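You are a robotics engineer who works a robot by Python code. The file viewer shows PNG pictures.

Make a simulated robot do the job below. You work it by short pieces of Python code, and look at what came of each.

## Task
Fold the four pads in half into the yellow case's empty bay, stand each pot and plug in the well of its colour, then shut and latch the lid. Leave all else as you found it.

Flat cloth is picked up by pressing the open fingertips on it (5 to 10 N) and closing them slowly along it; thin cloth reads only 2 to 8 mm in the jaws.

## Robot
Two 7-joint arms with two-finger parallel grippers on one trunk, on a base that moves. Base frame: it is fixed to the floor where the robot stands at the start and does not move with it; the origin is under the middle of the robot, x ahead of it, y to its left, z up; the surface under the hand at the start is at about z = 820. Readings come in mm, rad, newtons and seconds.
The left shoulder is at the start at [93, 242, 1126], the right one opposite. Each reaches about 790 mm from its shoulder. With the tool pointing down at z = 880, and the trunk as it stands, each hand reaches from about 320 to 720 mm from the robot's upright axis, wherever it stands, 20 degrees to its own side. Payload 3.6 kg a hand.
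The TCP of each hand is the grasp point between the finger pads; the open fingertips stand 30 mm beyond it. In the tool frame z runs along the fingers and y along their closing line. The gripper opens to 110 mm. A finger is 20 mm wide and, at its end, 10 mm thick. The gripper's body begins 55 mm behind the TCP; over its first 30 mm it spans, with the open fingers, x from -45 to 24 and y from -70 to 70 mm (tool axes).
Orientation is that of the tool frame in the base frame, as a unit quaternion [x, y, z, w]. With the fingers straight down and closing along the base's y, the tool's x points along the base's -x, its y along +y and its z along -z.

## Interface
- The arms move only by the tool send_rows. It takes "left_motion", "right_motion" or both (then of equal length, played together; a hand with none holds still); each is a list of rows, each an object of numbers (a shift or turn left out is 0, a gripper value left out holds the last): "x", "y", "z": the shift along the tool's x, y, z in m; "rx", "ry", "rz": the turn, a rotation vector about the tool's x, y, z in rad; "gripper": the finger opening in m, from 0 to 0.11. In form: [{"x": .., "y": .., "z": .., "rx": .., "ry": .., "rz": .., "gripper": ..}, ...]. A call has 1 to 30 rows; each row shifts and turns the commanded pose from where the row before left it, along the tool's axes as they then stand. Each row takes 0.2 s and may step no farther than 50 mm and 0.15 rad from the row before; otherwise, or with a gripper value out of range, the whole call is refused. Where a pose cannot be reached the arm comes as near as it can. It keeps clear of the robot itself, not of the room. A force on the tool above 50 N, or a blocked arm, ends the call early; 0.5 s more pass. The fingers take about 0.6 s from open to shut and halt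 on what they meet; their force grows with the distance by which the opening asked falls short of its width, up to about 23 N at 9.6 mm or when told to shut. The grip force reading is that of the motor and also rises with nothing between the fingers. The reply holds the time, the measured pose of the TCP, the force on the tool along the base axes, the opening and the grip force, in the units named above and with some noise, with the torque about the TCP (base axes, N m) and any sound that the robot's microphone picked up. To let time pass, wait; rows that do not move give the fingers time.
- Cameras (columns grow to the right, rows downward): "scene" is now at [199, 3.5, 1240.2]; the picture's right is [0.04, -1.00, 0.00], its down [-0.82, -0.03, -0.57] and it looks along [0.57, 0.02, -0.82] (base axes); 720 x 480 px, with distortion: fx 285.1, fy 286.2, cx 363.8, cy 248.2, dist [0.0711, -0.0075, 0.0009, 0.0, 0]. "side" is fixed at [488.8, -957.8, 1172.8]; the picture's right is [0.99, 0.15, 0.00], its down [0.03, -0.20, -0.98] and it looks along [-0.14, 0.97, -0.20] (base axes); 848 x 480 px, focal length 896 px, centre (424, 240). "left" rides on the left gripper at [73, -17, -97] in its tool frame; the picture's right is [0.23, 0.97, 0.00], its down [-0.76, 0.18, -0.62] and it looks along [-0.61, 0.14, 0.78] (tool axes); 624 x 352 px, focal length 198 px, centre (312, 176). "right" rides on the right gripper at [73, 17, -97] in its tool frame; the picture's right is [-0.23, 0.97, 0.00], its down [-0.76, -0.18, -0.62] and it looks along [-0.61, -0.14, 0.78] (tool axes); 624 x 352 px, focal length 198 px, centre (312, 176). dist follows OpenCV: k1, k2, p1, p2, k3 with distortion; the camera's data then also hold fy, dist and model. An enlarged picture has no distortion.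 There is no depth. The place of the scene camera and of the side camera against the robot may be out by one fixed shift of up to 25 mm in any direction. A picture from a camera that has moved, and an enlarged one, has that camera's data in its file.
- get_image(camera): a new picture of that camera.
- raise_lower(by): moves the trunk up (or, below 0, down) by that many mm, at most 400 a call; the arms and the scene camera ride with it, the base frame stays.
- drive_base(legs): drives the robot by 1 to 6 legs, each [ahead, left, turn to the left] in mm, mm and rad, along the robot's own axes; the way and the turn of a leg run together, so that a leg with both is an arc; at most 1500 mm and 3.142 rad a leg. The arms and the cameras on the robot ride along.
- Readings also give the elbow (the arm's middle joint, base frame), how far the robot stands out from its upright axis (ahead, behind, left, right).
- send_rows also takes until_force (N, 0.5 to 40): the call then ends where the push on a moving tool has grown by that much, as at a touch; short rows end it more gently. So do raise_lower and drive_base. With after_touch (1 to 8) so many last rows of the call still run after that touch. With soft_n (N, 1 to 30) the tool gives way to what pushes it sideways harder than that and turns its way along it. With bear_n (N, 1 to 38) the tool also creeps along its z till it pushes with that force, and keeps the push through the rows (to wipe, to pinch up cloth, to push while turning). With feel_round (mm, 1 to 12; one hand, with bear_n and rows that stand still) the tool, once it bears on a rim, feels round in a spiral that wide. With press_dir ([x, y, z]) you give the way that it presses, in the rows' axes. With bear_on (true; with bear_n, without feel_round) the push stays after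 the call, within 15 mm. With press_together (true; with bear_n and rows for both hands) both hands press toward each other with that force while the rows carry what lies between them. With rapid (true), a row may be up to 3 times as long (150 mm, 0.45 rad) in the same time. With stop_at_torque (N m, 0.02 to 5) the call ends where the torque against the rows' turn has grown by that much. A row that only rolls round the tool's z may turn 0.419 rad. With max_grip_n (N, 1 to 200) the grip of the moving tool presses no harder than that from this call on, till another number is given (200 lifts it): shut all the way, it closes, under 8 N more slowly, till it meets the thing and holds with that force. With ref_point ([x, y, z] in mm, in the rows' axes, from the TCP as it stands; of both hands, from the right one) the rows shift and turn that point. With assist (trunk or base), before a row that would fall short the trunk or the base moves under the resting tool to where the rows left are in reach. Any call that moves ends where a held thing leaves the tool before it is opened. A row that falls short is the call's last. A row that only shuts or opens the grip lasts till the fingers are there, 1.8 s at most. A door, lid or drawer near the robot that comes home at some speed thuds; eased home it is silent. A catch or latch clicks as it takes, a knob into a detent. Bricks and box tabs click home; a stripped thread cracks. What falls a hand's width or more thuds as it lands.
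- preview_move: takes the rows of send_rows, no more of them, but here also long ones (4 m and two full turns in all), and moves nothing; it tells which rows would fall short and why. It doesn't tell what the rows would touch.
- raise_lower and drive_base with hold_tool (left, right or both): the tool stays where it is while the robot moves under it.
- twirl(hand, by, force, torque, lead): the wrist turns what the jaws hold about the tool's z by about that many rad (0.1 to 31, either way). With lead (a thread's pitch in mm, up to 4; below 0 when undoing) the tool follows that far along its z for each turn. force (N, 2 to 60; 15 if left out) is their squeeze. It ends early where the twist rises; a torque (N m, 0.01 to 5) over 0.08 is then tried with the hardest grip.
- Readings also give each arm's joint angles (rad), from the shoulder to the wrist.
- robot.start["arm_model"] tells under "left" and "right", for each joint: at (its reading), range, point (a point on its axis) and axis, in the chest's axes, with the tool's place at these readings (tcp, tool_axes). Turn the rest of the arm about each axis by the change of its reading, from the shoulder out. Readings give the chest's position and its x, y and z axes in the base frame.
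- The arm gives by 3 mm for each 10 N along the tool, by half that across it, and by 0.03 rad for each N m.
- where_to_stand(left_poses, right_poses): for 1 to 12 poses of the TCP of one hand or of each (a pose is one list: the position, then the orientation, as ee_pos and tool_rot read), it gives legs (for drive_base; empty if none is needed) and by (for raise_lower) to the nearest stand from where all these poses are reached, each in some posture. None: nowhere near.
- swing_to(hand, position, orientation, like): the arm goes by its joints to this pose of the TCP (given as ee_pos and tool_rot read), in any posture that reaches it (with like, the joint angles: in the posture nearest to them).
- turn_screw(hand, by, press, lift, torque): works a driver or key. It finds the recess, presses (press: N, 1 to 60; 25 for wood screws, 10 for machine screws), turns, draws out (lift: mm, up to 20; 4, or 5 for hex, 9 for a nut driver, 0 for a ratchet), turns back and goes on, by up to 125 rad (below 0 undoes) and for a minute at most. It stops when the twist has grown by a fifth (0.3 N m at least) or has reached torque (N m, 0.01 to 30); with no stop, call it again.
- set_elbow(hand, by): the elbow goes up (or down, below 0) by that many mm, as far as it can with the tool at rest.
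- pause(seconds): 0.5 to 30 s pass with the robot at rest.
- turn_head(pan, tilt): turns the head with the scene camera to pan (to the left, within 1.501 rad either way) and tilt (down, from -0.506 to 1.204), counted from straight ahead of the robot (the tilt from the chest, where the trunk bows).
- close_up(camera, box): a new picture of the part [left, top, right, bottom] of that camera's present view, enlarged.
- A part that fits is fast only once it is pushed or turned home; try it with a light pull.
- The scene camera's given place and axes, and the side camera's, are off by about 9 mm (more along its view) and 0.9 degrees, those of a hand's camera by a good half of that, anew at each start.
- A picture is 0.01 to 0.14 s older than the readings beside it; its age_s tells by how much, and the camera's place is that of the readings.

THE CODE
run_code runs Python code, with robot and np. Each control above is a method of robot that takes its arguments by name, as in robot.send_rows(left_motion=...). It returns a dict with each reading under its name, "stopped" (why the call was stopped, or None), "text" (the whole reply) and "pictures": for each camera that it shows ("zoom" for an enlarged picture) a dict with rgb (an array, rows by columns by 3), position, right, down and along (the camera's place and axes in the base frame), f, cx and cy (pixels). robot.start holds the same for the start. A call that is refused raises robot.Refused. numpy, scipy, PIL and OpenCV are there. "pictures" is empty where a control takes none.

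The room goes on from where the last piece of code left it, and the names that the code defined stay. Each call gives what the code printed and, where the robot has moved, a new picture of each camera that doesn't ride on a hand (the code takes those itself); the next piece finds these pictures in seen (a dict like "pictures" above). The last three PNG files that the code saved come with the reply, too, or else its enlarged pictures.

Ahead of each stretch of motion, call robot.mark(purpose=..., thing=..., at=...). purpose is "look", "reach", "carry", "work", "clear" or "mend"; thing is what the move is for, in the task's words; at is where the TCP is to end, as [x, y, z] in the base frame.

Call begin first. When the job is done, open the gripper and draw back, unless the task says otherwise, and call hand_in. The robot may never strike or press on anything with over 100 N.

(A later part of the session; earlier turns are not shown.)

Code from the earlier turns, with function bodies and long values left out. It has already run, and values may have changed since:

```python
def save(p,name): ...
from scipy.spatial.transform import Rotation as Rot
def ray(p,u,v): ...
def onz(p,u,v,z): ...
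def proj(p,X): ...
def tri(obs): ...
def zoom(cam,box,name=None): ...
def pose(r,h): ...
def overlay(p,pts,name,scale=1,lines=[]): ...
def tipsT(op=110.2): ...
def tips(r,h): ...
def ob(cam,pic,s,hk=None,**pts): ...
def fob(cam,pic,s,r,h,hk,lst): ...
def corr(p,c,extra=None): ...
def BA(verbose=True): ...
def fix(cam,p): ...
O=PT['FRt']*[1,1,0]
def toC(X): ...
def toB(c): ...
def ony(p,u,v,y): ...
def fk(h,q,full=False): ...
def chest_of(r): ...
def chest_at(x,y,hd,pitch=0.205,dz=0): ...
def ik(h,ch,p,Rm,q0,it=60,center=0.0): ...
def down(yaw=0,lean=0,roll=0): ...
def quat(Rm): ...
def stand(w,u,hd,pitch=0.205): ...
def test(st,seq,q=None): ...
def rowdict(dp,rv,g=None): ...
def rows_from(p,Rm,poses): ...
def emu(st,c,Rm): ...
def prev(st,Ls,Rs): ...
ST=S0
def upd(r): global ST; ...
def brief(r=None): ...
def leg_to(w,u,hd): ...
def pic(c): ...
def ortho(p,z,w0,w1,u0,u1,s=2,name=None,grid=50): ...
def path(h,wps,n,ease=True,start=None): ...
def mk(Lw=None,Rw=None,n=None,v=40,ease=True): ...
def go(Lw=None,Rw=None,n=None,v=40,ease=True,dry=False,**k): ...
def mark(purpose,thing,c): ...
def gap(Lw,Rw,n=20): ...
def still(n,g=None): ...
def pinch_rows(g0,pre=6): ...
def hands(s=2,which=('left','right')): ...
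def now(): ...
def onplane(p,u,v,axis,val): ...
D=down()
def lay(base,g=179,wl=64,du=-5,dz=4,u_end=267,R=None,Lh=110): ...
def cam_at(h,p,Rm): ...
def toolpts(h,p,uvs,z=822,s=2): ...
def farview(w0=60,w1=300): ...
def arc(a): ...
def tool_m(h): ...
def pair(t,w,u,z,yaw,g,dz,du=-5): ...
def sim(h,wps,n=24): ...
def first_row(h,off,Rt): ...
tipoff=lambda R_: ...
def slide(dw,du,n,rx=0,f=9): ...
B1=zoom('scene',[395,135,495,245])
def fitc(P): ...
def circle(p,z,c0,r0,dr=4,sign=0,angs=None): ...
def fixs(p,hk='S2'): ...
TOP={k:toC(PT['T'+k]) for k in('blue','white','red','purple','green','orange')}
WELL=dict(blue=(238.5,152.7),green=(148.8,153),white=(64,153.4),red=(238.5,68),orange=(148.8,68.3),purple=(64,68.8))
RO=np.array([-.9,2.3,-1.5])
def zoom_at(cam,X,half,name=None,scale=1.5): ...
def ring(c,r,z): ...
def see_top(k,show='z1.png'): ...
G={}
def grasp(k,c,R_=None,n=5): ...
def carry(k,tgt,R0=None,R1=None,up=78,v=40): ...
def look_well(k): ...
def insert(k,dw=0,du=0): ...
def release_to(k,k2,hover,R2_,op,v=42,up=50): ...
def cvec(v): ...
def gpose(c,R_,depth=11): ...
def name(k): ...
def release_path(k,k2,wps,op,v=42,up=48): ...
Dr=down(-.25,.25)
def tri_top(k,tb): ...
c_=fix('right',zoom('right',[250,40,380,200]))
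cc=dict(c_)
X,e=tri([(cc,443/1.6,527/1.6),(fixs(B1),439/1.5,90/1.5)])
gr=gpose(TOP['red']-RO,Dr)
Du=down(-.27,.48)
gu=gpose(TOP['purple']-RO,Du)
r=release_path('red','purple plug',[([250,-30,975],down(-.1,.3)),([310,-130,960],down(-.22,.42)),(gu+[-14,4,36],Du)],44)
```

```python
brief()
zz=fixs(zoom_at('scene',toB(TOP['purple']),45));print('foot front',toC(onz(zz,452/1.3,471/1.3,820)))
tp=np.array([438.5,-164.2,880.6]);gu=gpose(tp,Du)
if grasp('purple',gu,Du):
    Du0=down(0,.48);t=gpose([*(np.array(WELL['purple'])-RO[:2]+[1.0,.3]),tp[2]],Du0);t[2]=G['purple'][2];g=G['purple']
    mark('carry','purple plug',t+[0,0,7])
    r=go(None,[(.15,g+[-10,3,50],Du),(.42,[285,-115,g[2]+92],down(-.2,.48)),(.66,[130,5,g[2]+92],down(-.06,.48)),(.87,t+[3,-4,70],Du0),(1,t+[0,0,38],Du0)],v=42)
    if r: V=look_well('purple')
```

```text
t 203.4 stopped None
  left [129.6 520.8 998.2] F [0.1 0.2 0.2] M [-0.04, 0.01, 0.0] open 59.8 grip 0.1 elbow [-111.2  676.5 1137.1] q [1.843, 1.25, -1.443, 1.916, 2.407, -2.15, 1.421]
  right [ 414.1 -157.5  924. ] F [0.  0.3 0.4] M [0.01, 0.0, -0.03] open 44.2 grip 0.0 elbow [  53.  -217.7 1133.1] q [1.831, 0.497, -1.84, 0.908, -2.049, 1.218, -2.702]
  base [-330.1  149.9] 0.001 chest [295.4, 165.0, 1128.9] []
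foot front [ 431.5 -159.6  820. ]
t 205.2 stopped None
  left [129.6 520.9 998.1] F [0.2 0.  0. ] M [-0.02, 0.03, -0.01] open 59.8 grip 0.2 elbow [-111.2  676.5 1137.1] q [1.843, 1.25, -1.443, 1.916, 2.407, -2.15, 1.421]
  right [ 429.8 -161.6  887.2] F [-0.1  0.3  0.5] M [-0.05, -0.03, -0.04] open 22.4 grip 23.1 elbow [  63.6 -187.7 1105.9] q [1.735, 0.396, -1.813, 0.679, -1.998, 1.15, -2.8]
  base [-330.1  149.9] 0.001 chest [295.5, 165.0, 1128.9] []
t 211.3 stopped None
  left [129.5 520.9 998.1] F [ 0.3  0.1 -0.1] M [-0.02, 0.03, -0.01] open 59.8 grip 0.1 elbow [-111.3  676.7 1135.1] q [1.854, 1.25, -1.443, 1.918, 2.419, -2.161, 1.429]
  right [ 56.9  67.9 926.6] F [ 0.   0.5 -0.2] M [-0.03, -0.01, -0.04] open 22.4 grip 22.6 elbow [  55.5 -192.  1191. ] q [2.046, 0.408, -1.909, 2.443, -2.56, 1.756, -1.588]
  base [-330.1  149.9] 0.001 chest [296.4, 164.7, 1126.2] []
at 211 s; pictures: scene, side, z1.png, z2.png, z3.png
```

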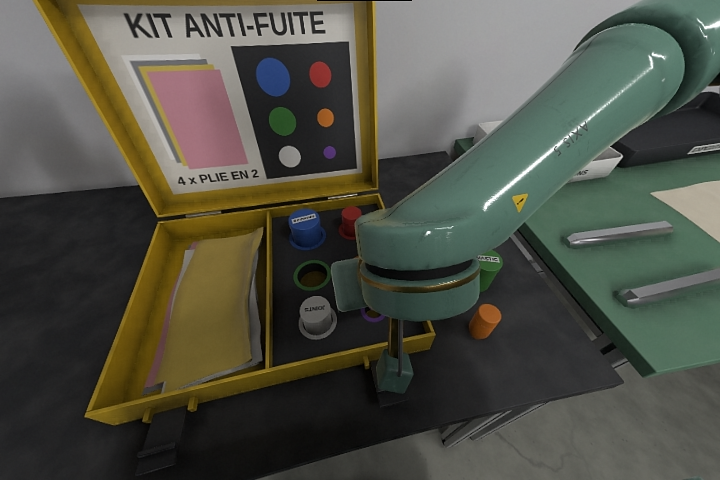

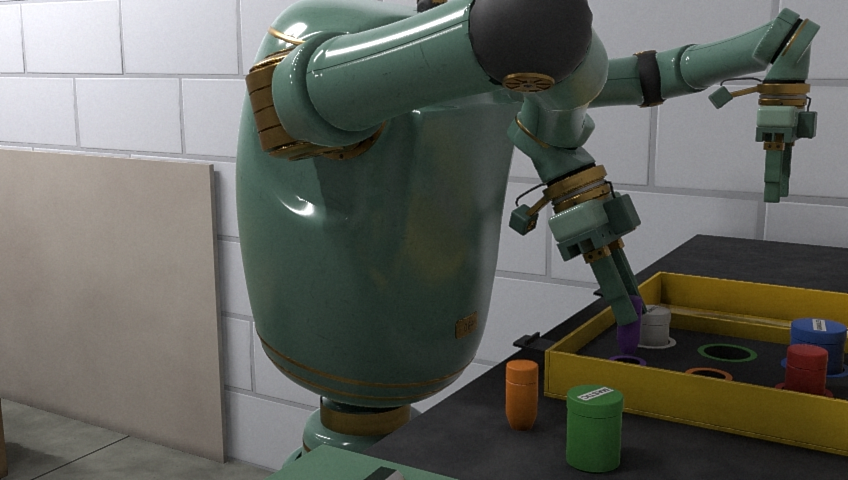

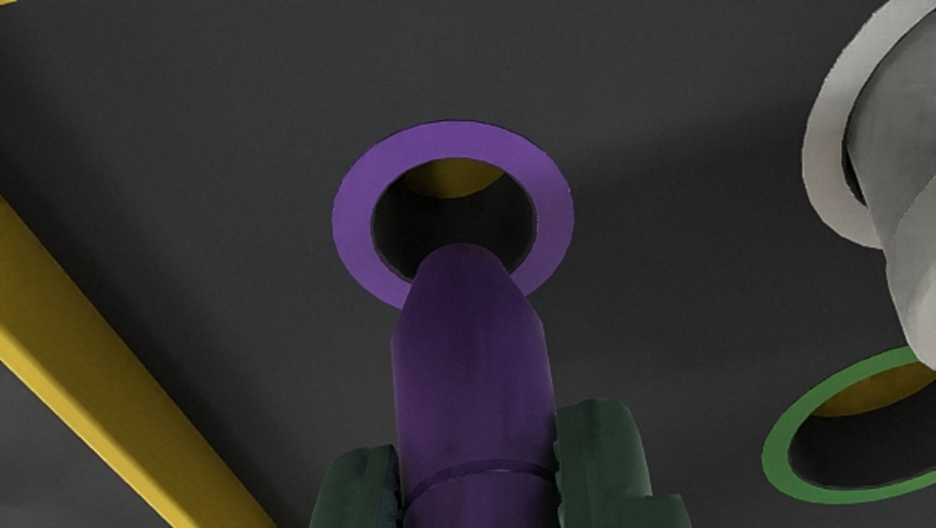

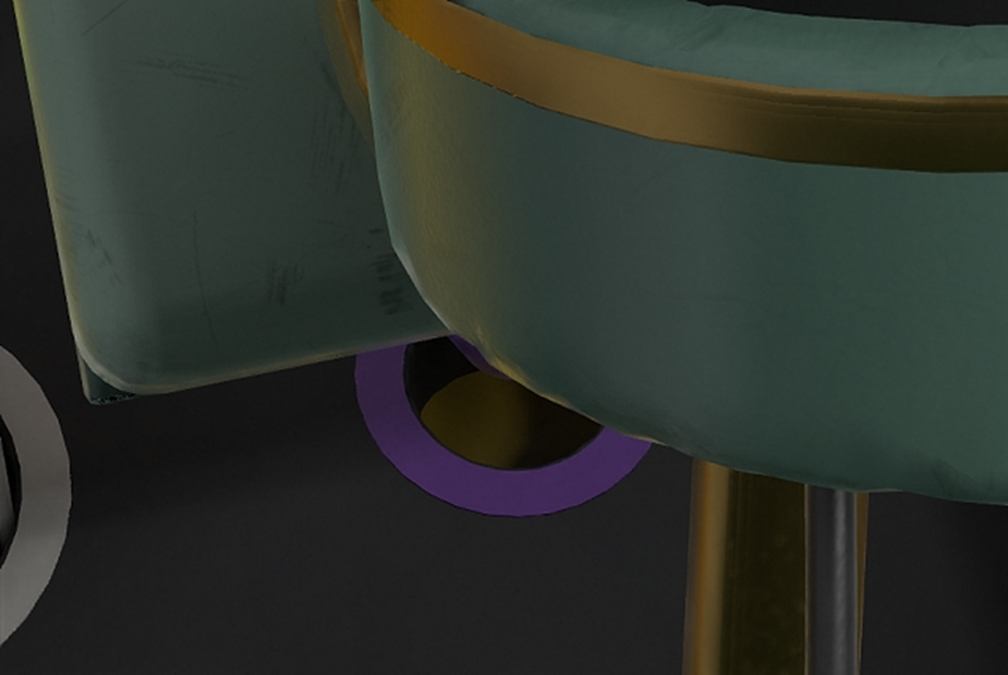

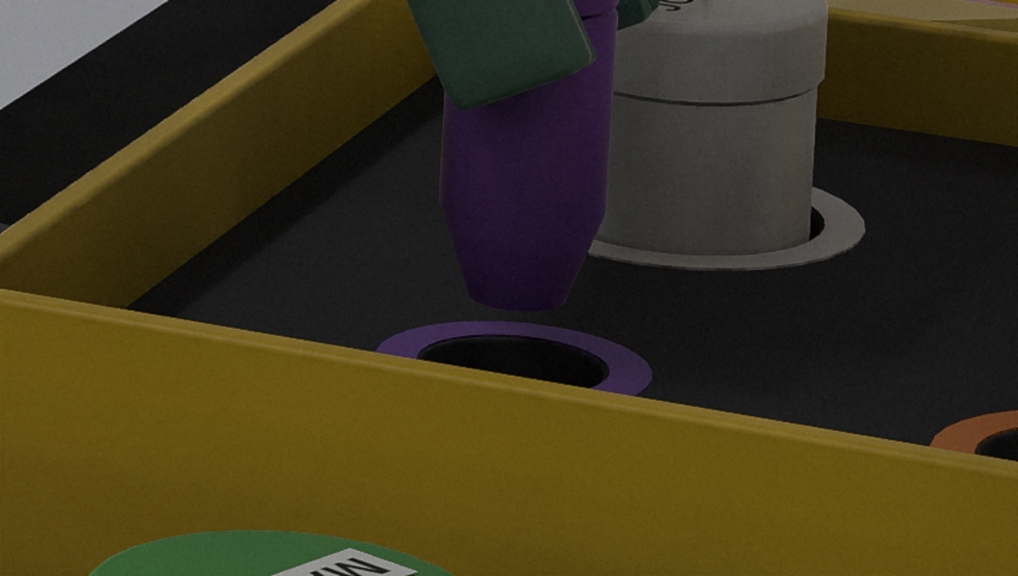

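```python
d=insert('purple',0,-.8);V=look_well('purple')
```

```text
t 213.6 stopped stopped in row 8 (right hand): the force on the tool changed by as much as was asked; the commanded pose now lies on the row's line, as far along as the tool got
  left [129.4 520.9 998.2] F [-0.4 -0.1  0.1] M [0.01, -0.07, -0.01] open 59.8 grip 0.0 elbow [-111.3  676.7 1135.1] q [1.854, 1.25, -1.443, 1.918, 2.419, -2.161, 1.429]
  right [ 57.5  67.9 892.9] F [-0.4  0.3 -0.2] M [0.0, -0.05, -0.02] open 22.4 grip 23.5 elbow [  62.4 -184.9 1170.2] q [1.979, 0.384, -1.995, 2.421, -2.667, 1.73, -1.538]
  base [-330.1  149.9] 0.001 chest [296.3, 164.7, 1126.1] []
height over pick 5.7
at 214 s; pictures: scene, side, z1.png, z2.png, z3.png
```

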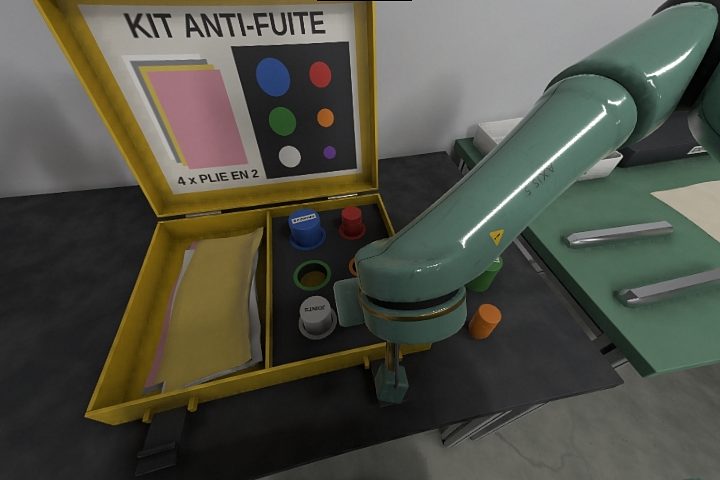

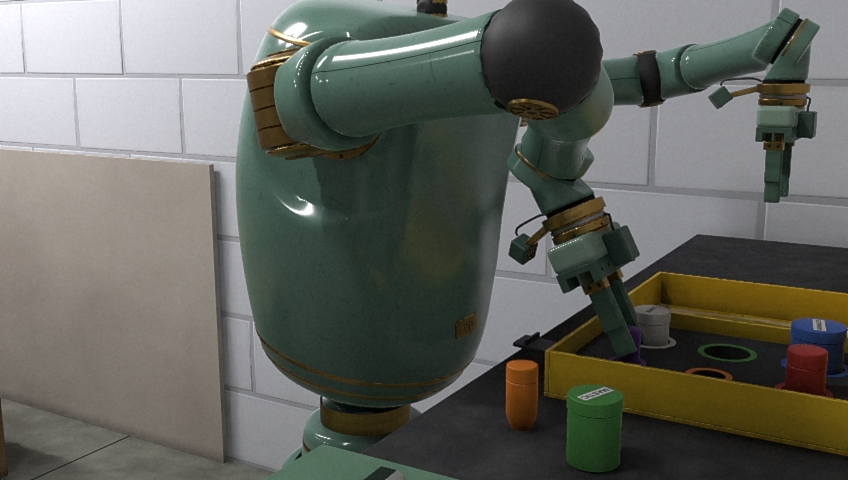

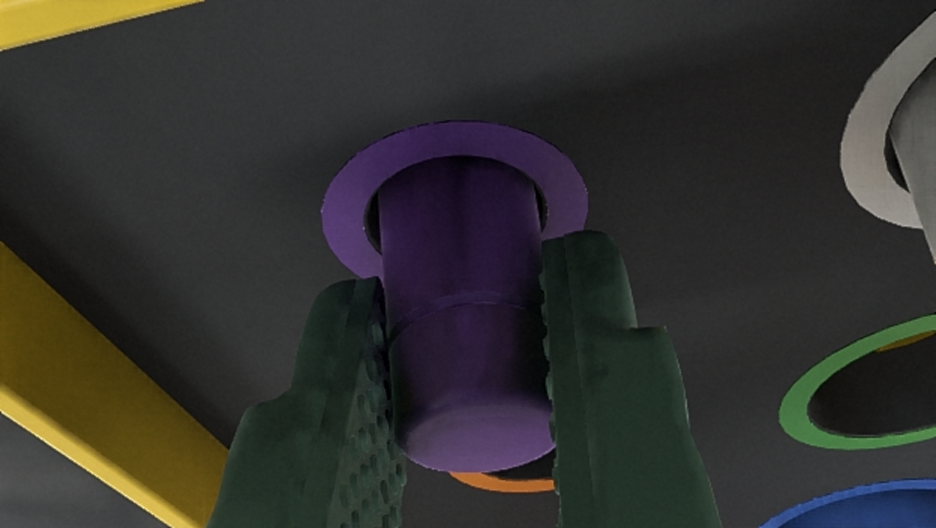

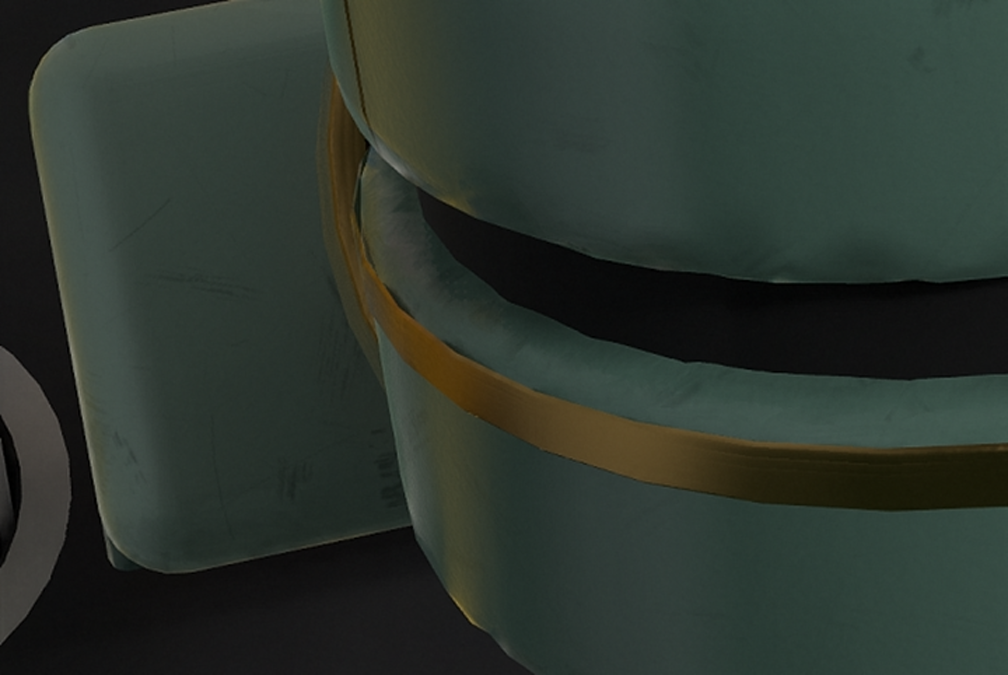

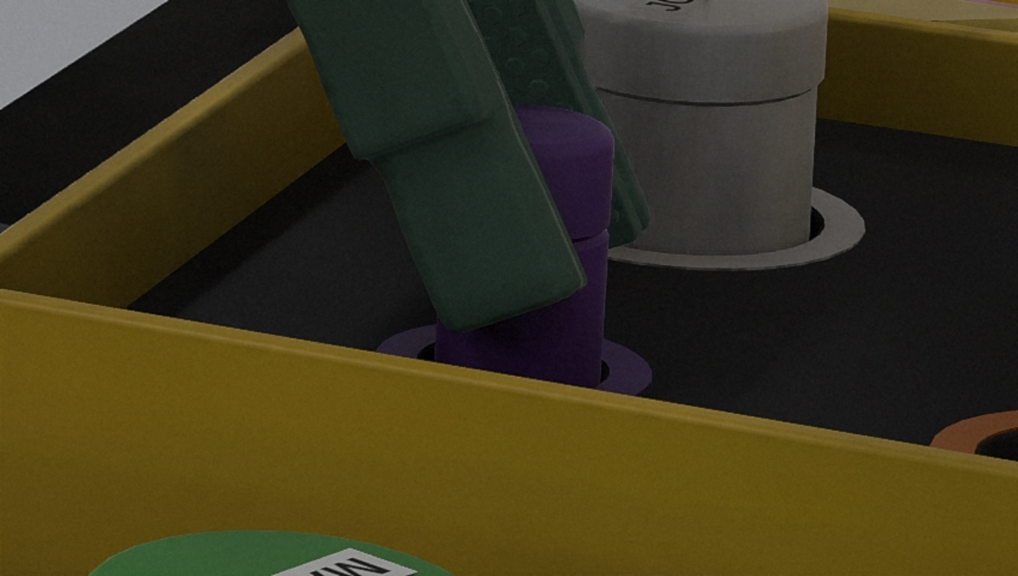

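```python
r=release_path('purple','green pot',[([82,-35,962],down(0,.2)),(TOP['green']-RO+[0,-.5,48],D)],68)
if r:
    tb=see_top('green');print(tb,TOP['green']-RO,Rot.from_matrix(D.T@pose(ST,'right')[1]).as_rotvec()*1000)
    overlay(zoom_at('side',toB(TOP['green']+[0,0,10]),60),[],'z2.png',1.1)
```

```text
t 216.6 stopped None
  left [129.5 520.9 998.1] F [-0.1 -0.1  0.1] M [0.01, -0.01, -0.01] open 59.8 grip 0.1 elbow [-111.3  676.7 1135.1] q [1.854, 1.251, -1.443, 1.918, 2.419, -2.161, 1.429]
  right [  97.1 -127.9  931.8] F [-0.4  0.2  0.5] M [-0.02, -0.07, -0.01] open 68.0 grip 0.2 elbow [ -72.9 -359.3 1170. ] q [2.145, 1.098, -1.998, 2.175, -1.993, 1.663, -2.602]
  base [-330.1  149.9] 0.001 chest [296.4, 164.5, 1126.1] []
(array([  97.6, -125.9]), np.float64(48.2), 0.17, 77) [  97.9 -125.8  884.6] [-7.  -4.7  3.4]
at 217 s; pictures: scene, side, z1.png, z2.png
```

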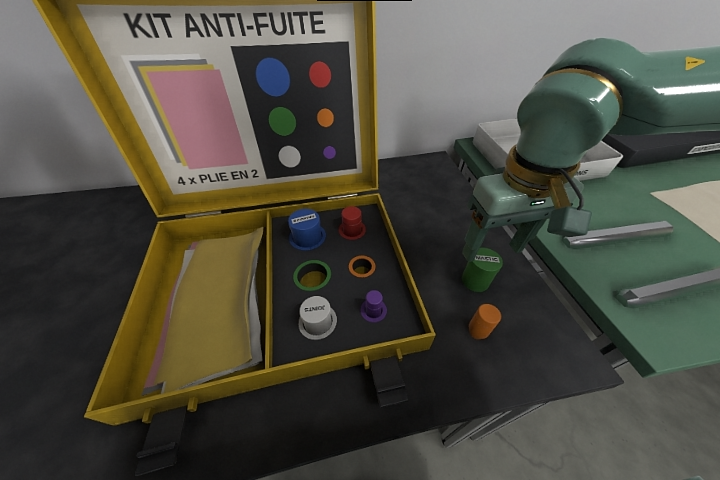

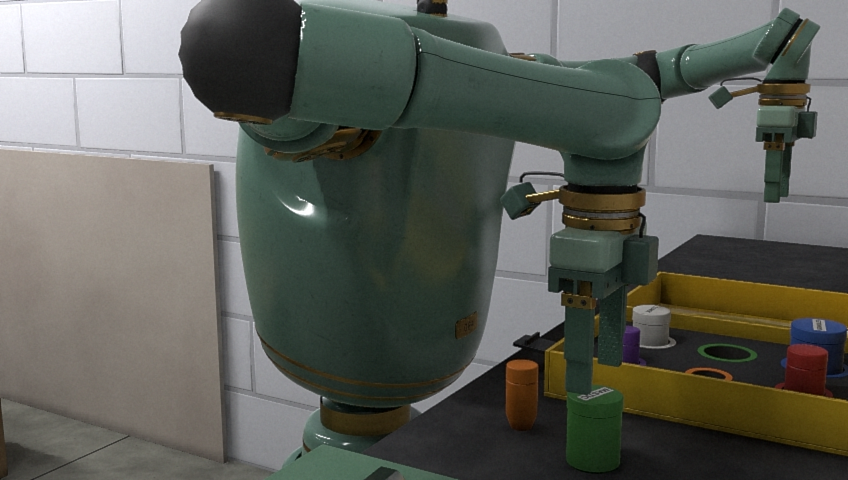

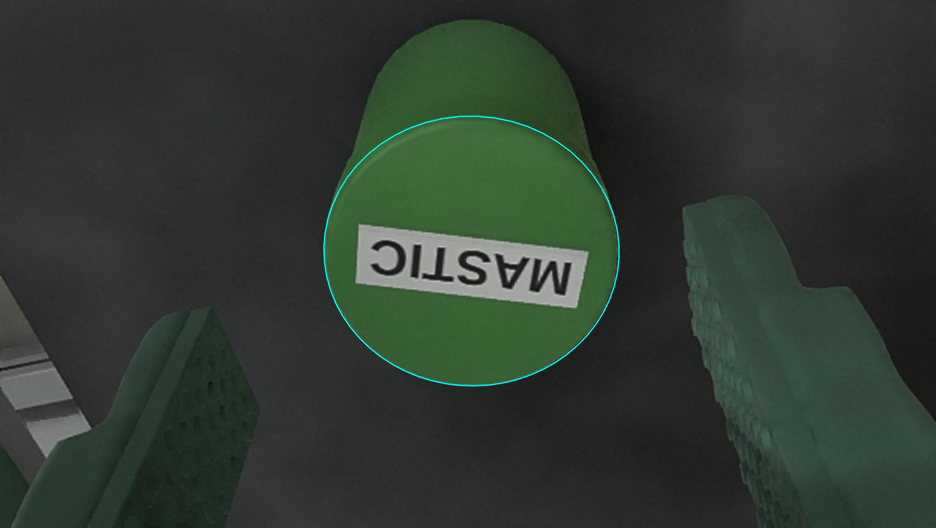

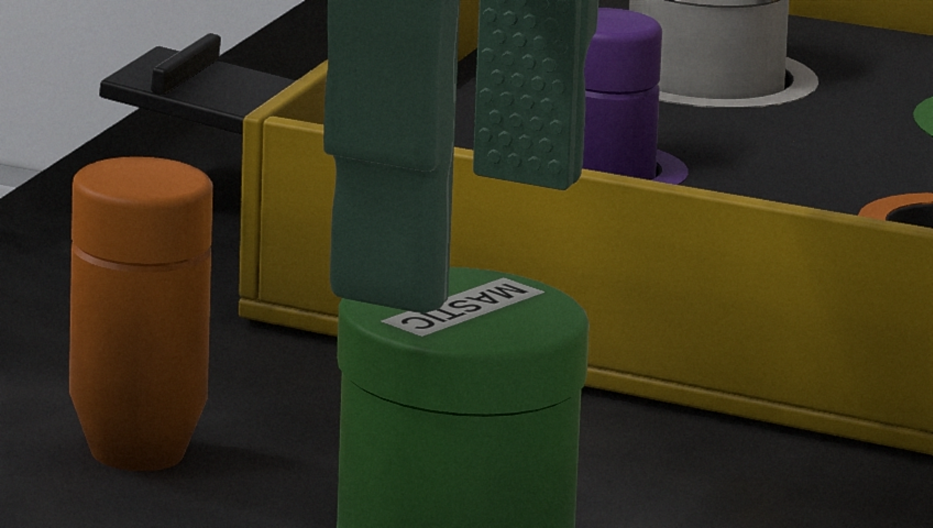

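```python
if grasp('green',[97.5,-126.0,TOP['green'][2]+11.2],D):
    r=carry('green',np.array(WELL['green'])-RO[:2]+[-.5,.2],D,D,up=86)
    if r: V=look_well('green')
```

```text
t 218.8 stopped None
  left [129.5 520.9 998.1] F [-0.1 -0.1  0. ] M [0.01, -0.02, -0.01] open 59.8 grip 0.1 elbow [-111.3  676.7 1135.1] q [1.854, 1.25, -1.443, 1.918, 2.419, -2.161, 1.429]
  right [  97.6 -125.3  894.9] F [ 0.7 -0.9  2.1] M [-0.08, -0.06, 0.0] open 46.6 grip 22.4 elbow [ -62.3 -353.9 1157.1] q [2.053, 1.068, -2.025, 2.159, -2.049, 1.587, -2.552]
  base [-330.1  149.8] 0.001 chest [296.4, 164.5, 1126.2] []
t 222.2 stopped None
  left [129.7 520.9 998. ] F [ 0.2 -0.3  0.3] M [0.03, 0.02, -0.01] open 59.8 grip 0.0 elbow [-111.3  676.7 1135.1] q [1.854, 1.25, -1.443, 1.918, 2.419, -2.161, 1.429]
  right [150.4 150.6 932.5] F [-0.2  0.4 -1.1] M [-0.04, -0.03, 0.0] open 46.6 grip 22.7 elbow [  73.8 -125.3 1173.1] q [1.965, 0.194, -1.791, 1.63, -1.888, 1.642, -2.231]
  base [-330.1  149.9] 0.001 chest [296.7, 164.6, 1126.1] []
at 222 s; pictures: scene, side, z1.png, z2.png, z3.png
```

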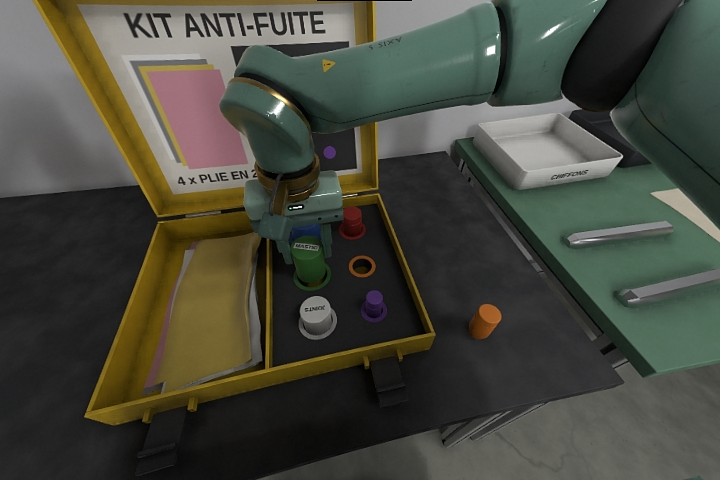

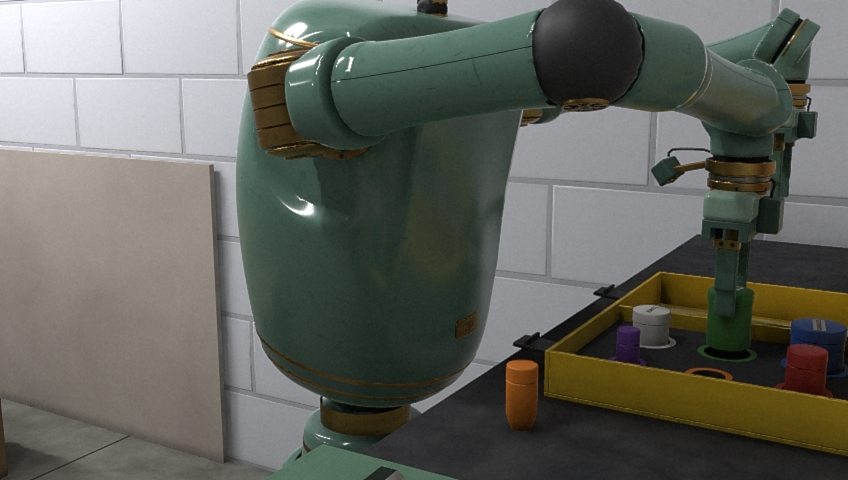

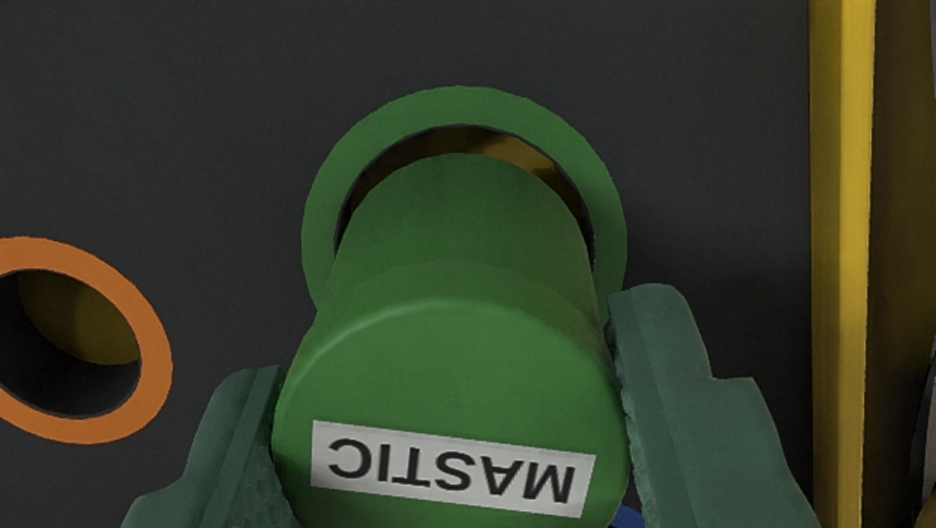

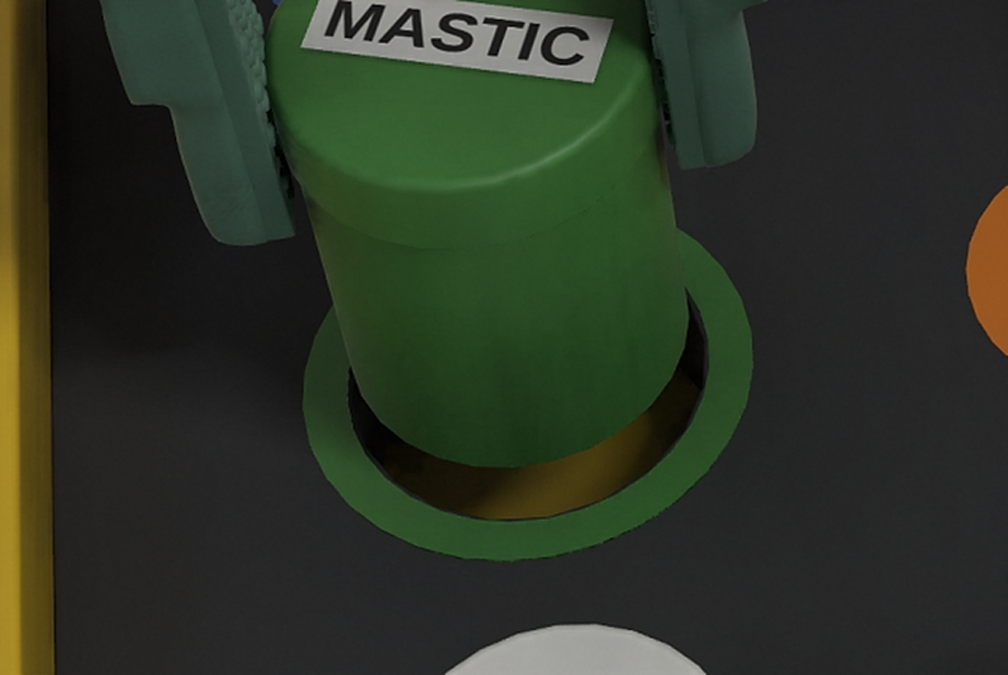

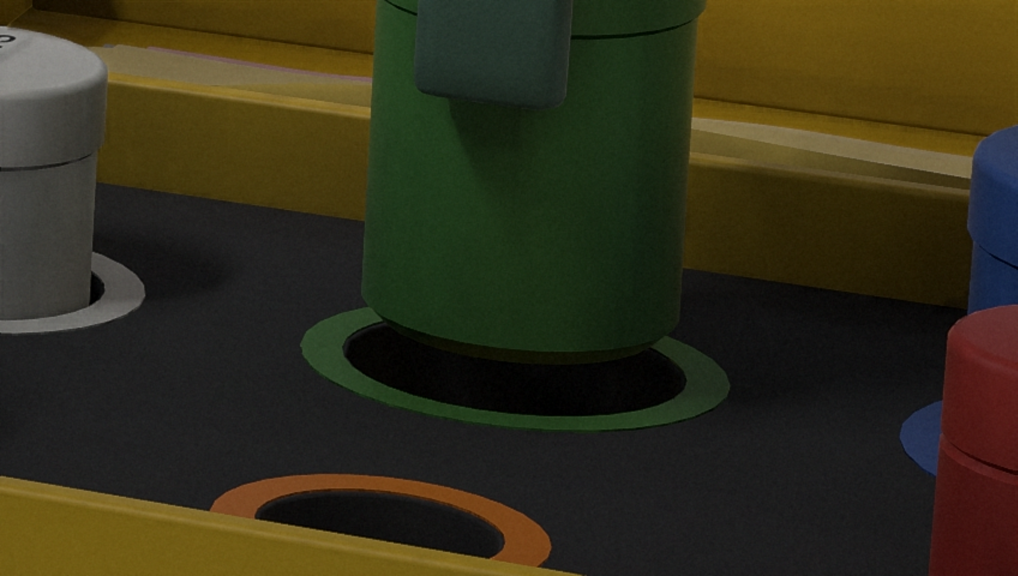

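```python
d=insert('green',-.9,0)
overlay(zoom_at('side',toB([*WELL['green'],862]),40),[],'z3.png',1)
if 4<d<9:
    Do=down(0,-.1);go_=gpose(TOP['orange']-RO,Do)
    r=release_path('green','orange plug',[([85,35,972],down(0,-.04)),(go_+[0,-.5,38],Do)],50)
    if r:
        tb=see_top('orange');print(tb,TOP['orange']-RO,Rot.from_matrix(Do.T@pose(ST,'right')[1]).as_rotvec()*1000)
        overlay(zoom_at('side',toB(TOP['orange']+[0,0,10]),60),[],'z2.png',1.1)
```

```text
t 224.4 stopped stopped in row 8 (right hand): the force on the tool changed by as much as was asked; the commanded pose now lies on the row's line, as far along as the tool got
  left [129.8 521.1 998. ] F [0.2 0.  0.3] M [-0.01, 0.02, -0.01] open 59.8 grip 0.1 elbow [-111.3  676.7 1135.1] q [1.854, 1.25, -1.443, 1.918, 2.419, -2.161, 1.429]
  right [149.8 150.6 902.7] F [ 2.  -0.3 -0.3] M [-0.02, -0.12, -0.01] open 46.6 grip 22.5 elbow [  76.8 -124.2 1155.9] q [1.911, 0.19, -1.82, 1.632, -1.925, 1.59, -2.194]
  base [-330.1  149.9] 0.001 chest [296.7, 164.6, 1126.1] []
height over pick 7.8
t 228.2 stopped None
  left [129.4 520.9 998.2] F [0.3 0.1 0.2] M [0.0, 0.03, -0.02] open 59.8 grip 0.1 elbow [-111.3  676.7 1135.1] q [1.854, 1.251, -1.443, 1.918, 2.419, -2.161, 1.429]
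  right [ 11.5 -83.6 932.3] F [-0.1  0.4  0.3] M [-0.05, -0.03, 0.0] open 51.0 grip 0.0 elbow [ -63.7 -353.3 1169. ] q [2.112, 1.063, -1.941, 2.433, -1.951, 1.712, -2.34]
  base [-330.1  149.9] 0.001 chest [296.3, 164.6, 1126.2] []
(array([ 10.2, -83.2]), np.float64(29.8), 0.1, 73) [ 10.8 -83.3 883.5] [ 2.5 -2.6  1.9]
at 228 s; pictures: scene, side, z3.png, z1.png, z2.png
```

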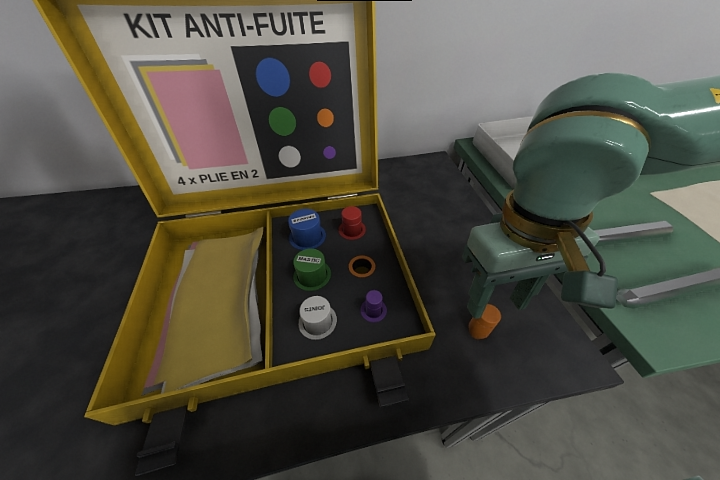

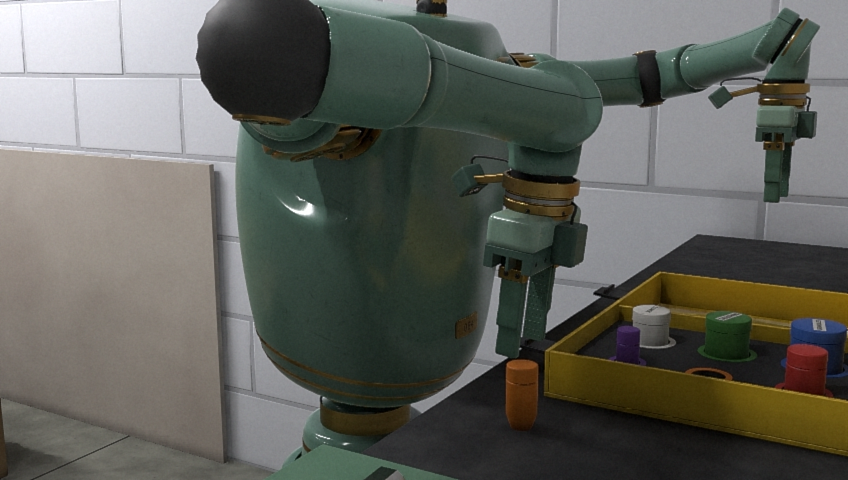

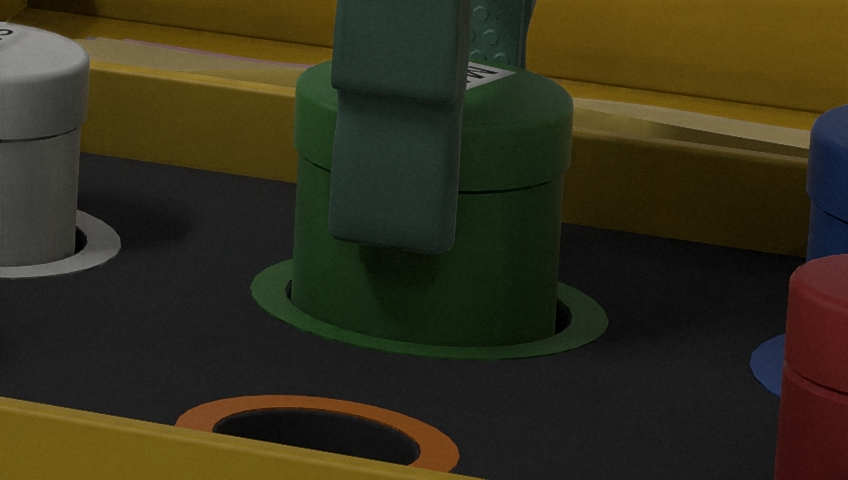

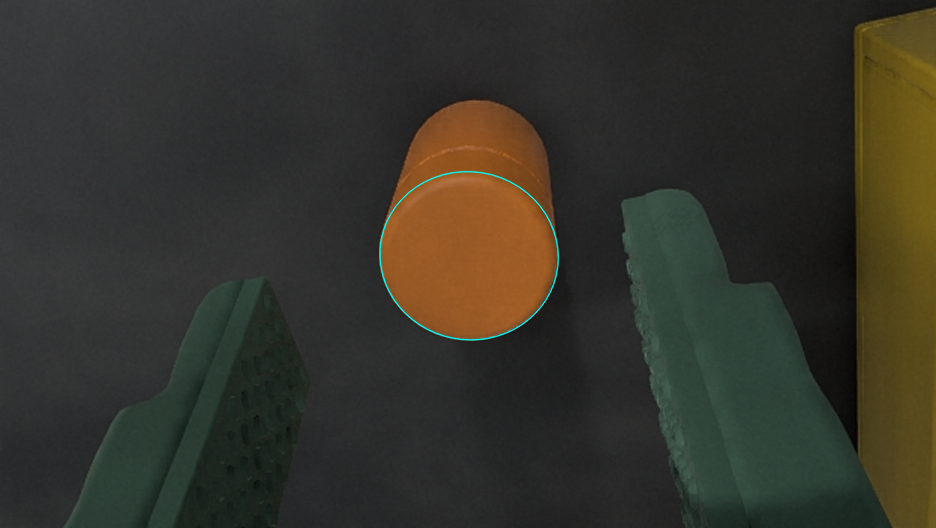

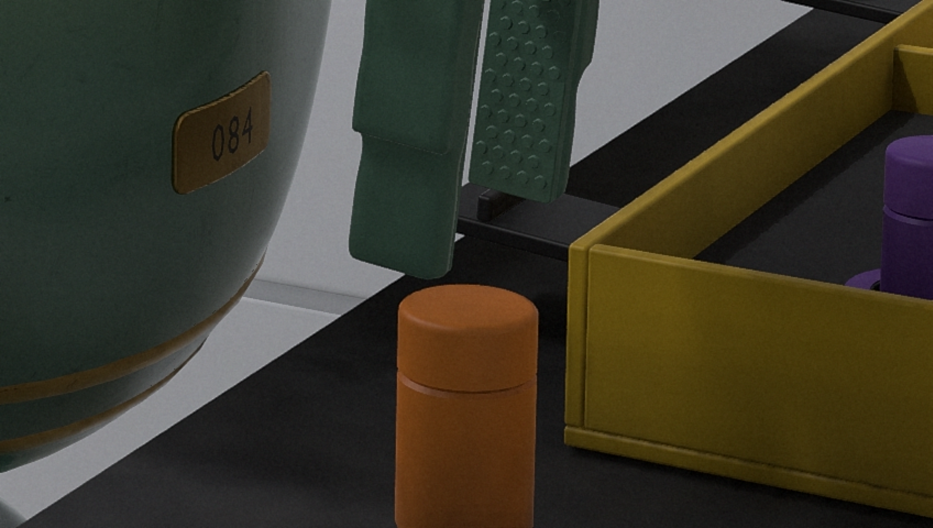

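```python
go_=gpose([10.3,-83.2,883.5],Do)
if grasp('orange',go_,Do):
    t=gpose([*(np.array(WELL['orange'])-RO[:2]+[-.5,.2]),883.5],Do)
    r=carry('orange',t[:2],Do,Do,up=88)
    if r: V=look_well('orange')
```

```text
t 230.4 stopped None
  left [129.5 520.9 998.1] F [0.1 0.2 0.1] M [-0.03, 0.01, -0.01] open 59.8 grip 0.0 elbow [-111.3  676.7 1135.1] q [1.854, 1.25, -1.443, 1.918, 2.419, -2.161, 1.429]
  right [ 12.4 -83.2 891.7] F [0.  0.1 0.4] M [-0.03, -0.02, 0.0] open 28.6 grip 22.9 elbow [ -55.4 -350.  1151.2] q [2.005, 1.044, -1.993, 2.416, -2.053, 1.63, -2.29]
  base [-330.1  149.9] 0.001 chest [296.4, 164.6, 1126.2] []
t 233.2 stopped None
  left [129.7 520.9 998. ] F [0.  0.3 0.3] M [-0.05, 0.0, -0.01] open 59.8 grip 0.1 elbow [-111.3  676.7 1135.1] q [1.854, 1.25, -1.443, 1.918, 2.419, -2.161, 1.429]
  right [151.8  66.1 930.6] F [-0.1  0.3 -0.1] M [-0.04, -0.03, 0.01] open 28.6 grip 22.6 elbow [  58.3 -196.3 1172.1] q [1.972, 0.426, -1.824, 1.724, -1.827, 1.684, -2.407]
  base [-330.1  149.9] 0.001 chest [296.6, 164.5, 1126.1] []
at 233 s; pictures: scene, side, z1.png, z2.png, z3.png
```

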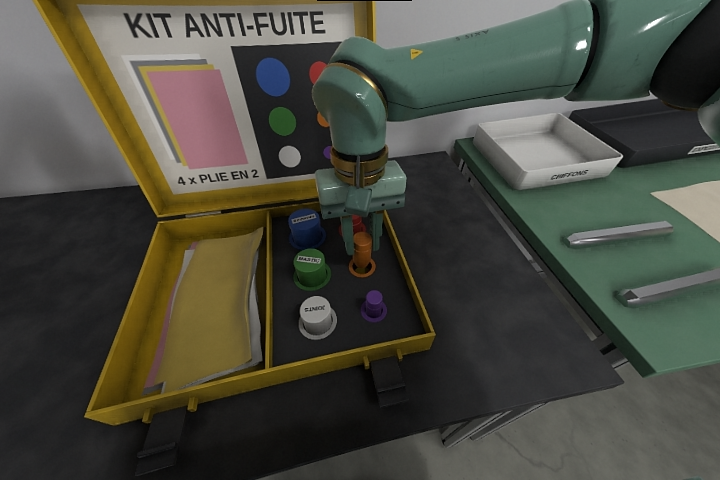

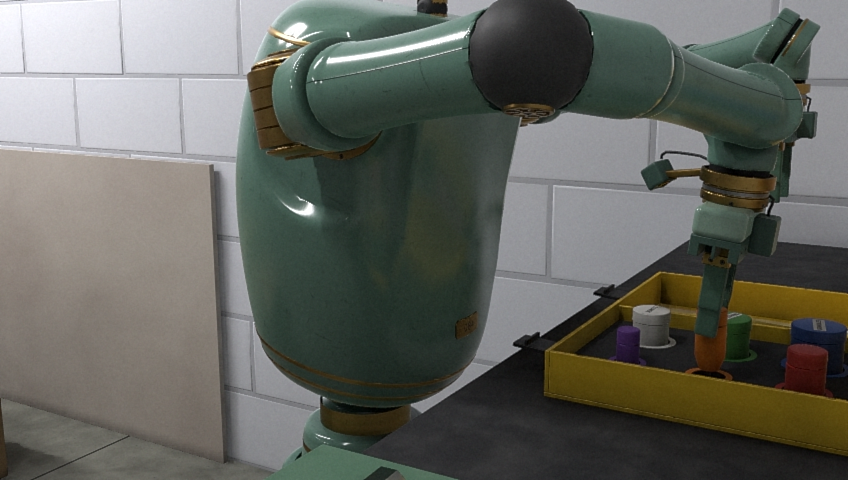

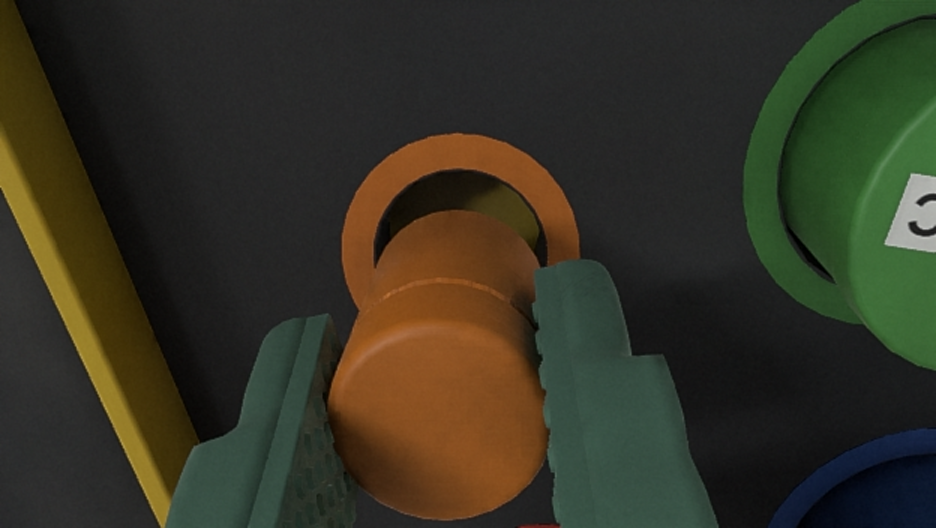

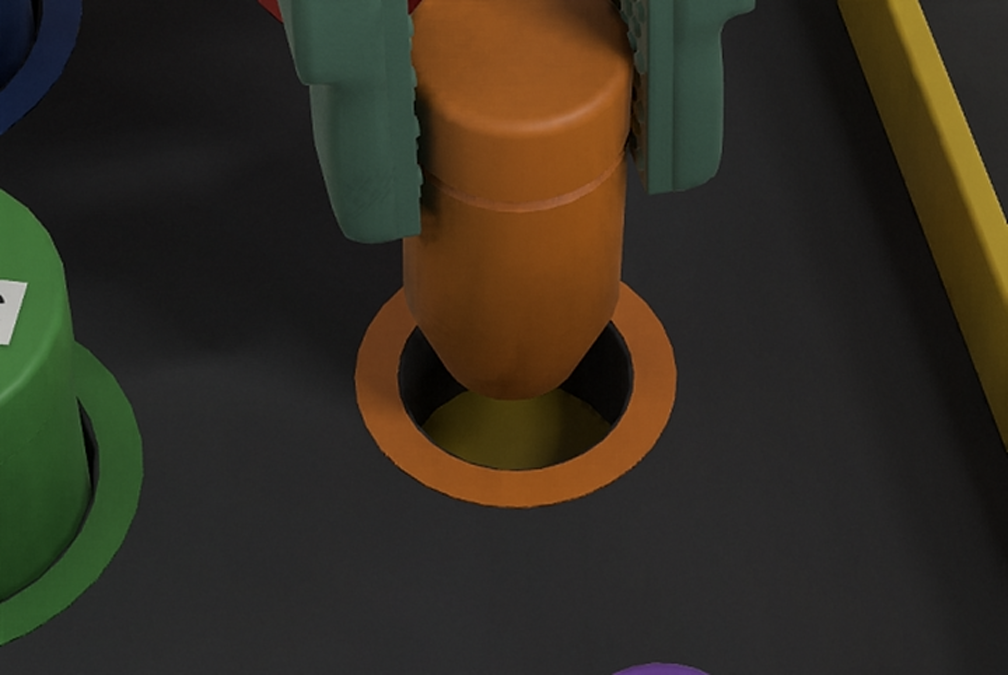

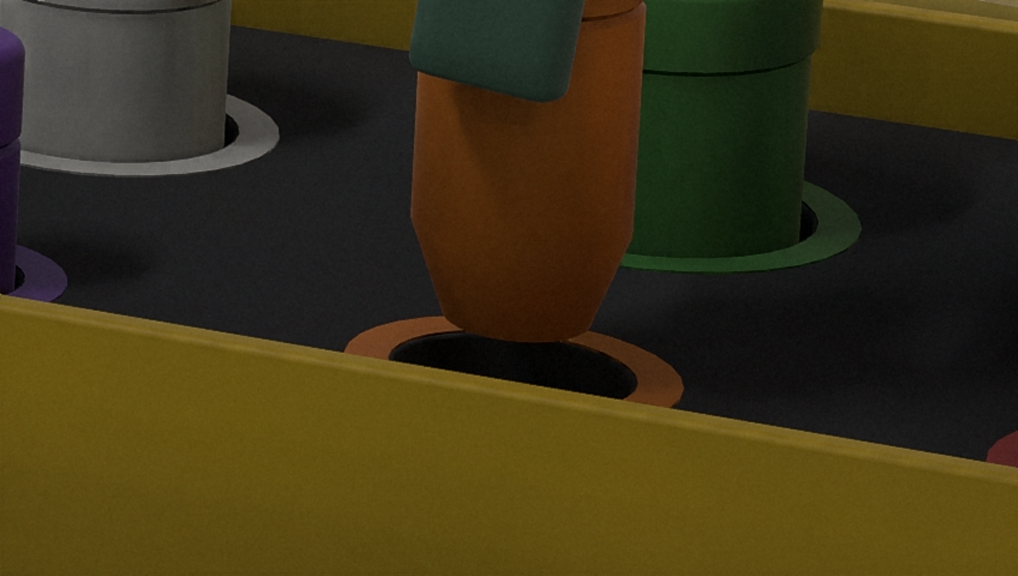

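```python
d=insert('orange',-.4,-.6)
overlay(zoom_at('side',toB([*WELL['orange'],862]),60),[],'z3.png',1)
if 4<d<9:
    r=release_path('orange','lid',[([110,-110,985],down(0,0))],50)
    mark('look','lid',toC(ST['right_ee_pos']))
    upd(robot.turn_head(pan=0.1,tilt=0.6));S3=ST
    C1=zoom('scene',[150,0,570,280]);overlay(C1,[],'z1.png',1.6)
    overlay(zoom('scene',[230,200,530,420]),[],'z2.png',1.5)
```

```text
t 235.3 stopped stopped in row 8 (right hand): the force on the tool changed by as much as was asked; the commanded pose now lies on the row's line, as far along as the tool got
  left [129.5 520.9 998.1] F [-0.2  0.2  0.2] M [-0.03, -0.04, -0.01] open 59.8 grip 0.0 elbow [-111.3  676.7 1135.1] q [1.854, 1.25, -1.443, 1.918, 2.419, -2.161, 1.429]
  right [151.9  66.1 899.9] F [-0.2  0.3  0. ] M [-0.04, -0.04, 0.0] open 28.6 grip 23.0 elbow [  61.  -195.1 1153.7] q [1.915, 0.421, -1.847, 1.719, -1.862, 1.628, -2.379]
  base [-330.1  149.9] 0.001 chest [296.4, 164.7, 1126.1] []
height over pick 8.2
t 238.1 stopped None
  left [129.6 521.1 998. ] F [ 0.1 -0.6  0.1] M [0.05, 0.0, -0.01] open 59.8 grip 0.1 elbow [-111.3  676.7 1135.1] q [1.854, 1.251, -1.442, 1.918, 2.419, -2.161, 1.429]
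  right [ 109.3 -110.4  984.5] F [-0.2  0.5  0.2] M [-0.06, -0.02, -0.01] open 48.6 grip 0.0 elbow [ -60.4 -345.5 1194. ] q [2.231, 1.021, -1.925, 2.115, -1.915, 1.785, -2.653]
  base [-330.1  149.9] 0.001 chest [296.5, 164.6, 1126.1] []
at 239 s; pictures: scene, side, z3.png, z1.png, z2.png
```

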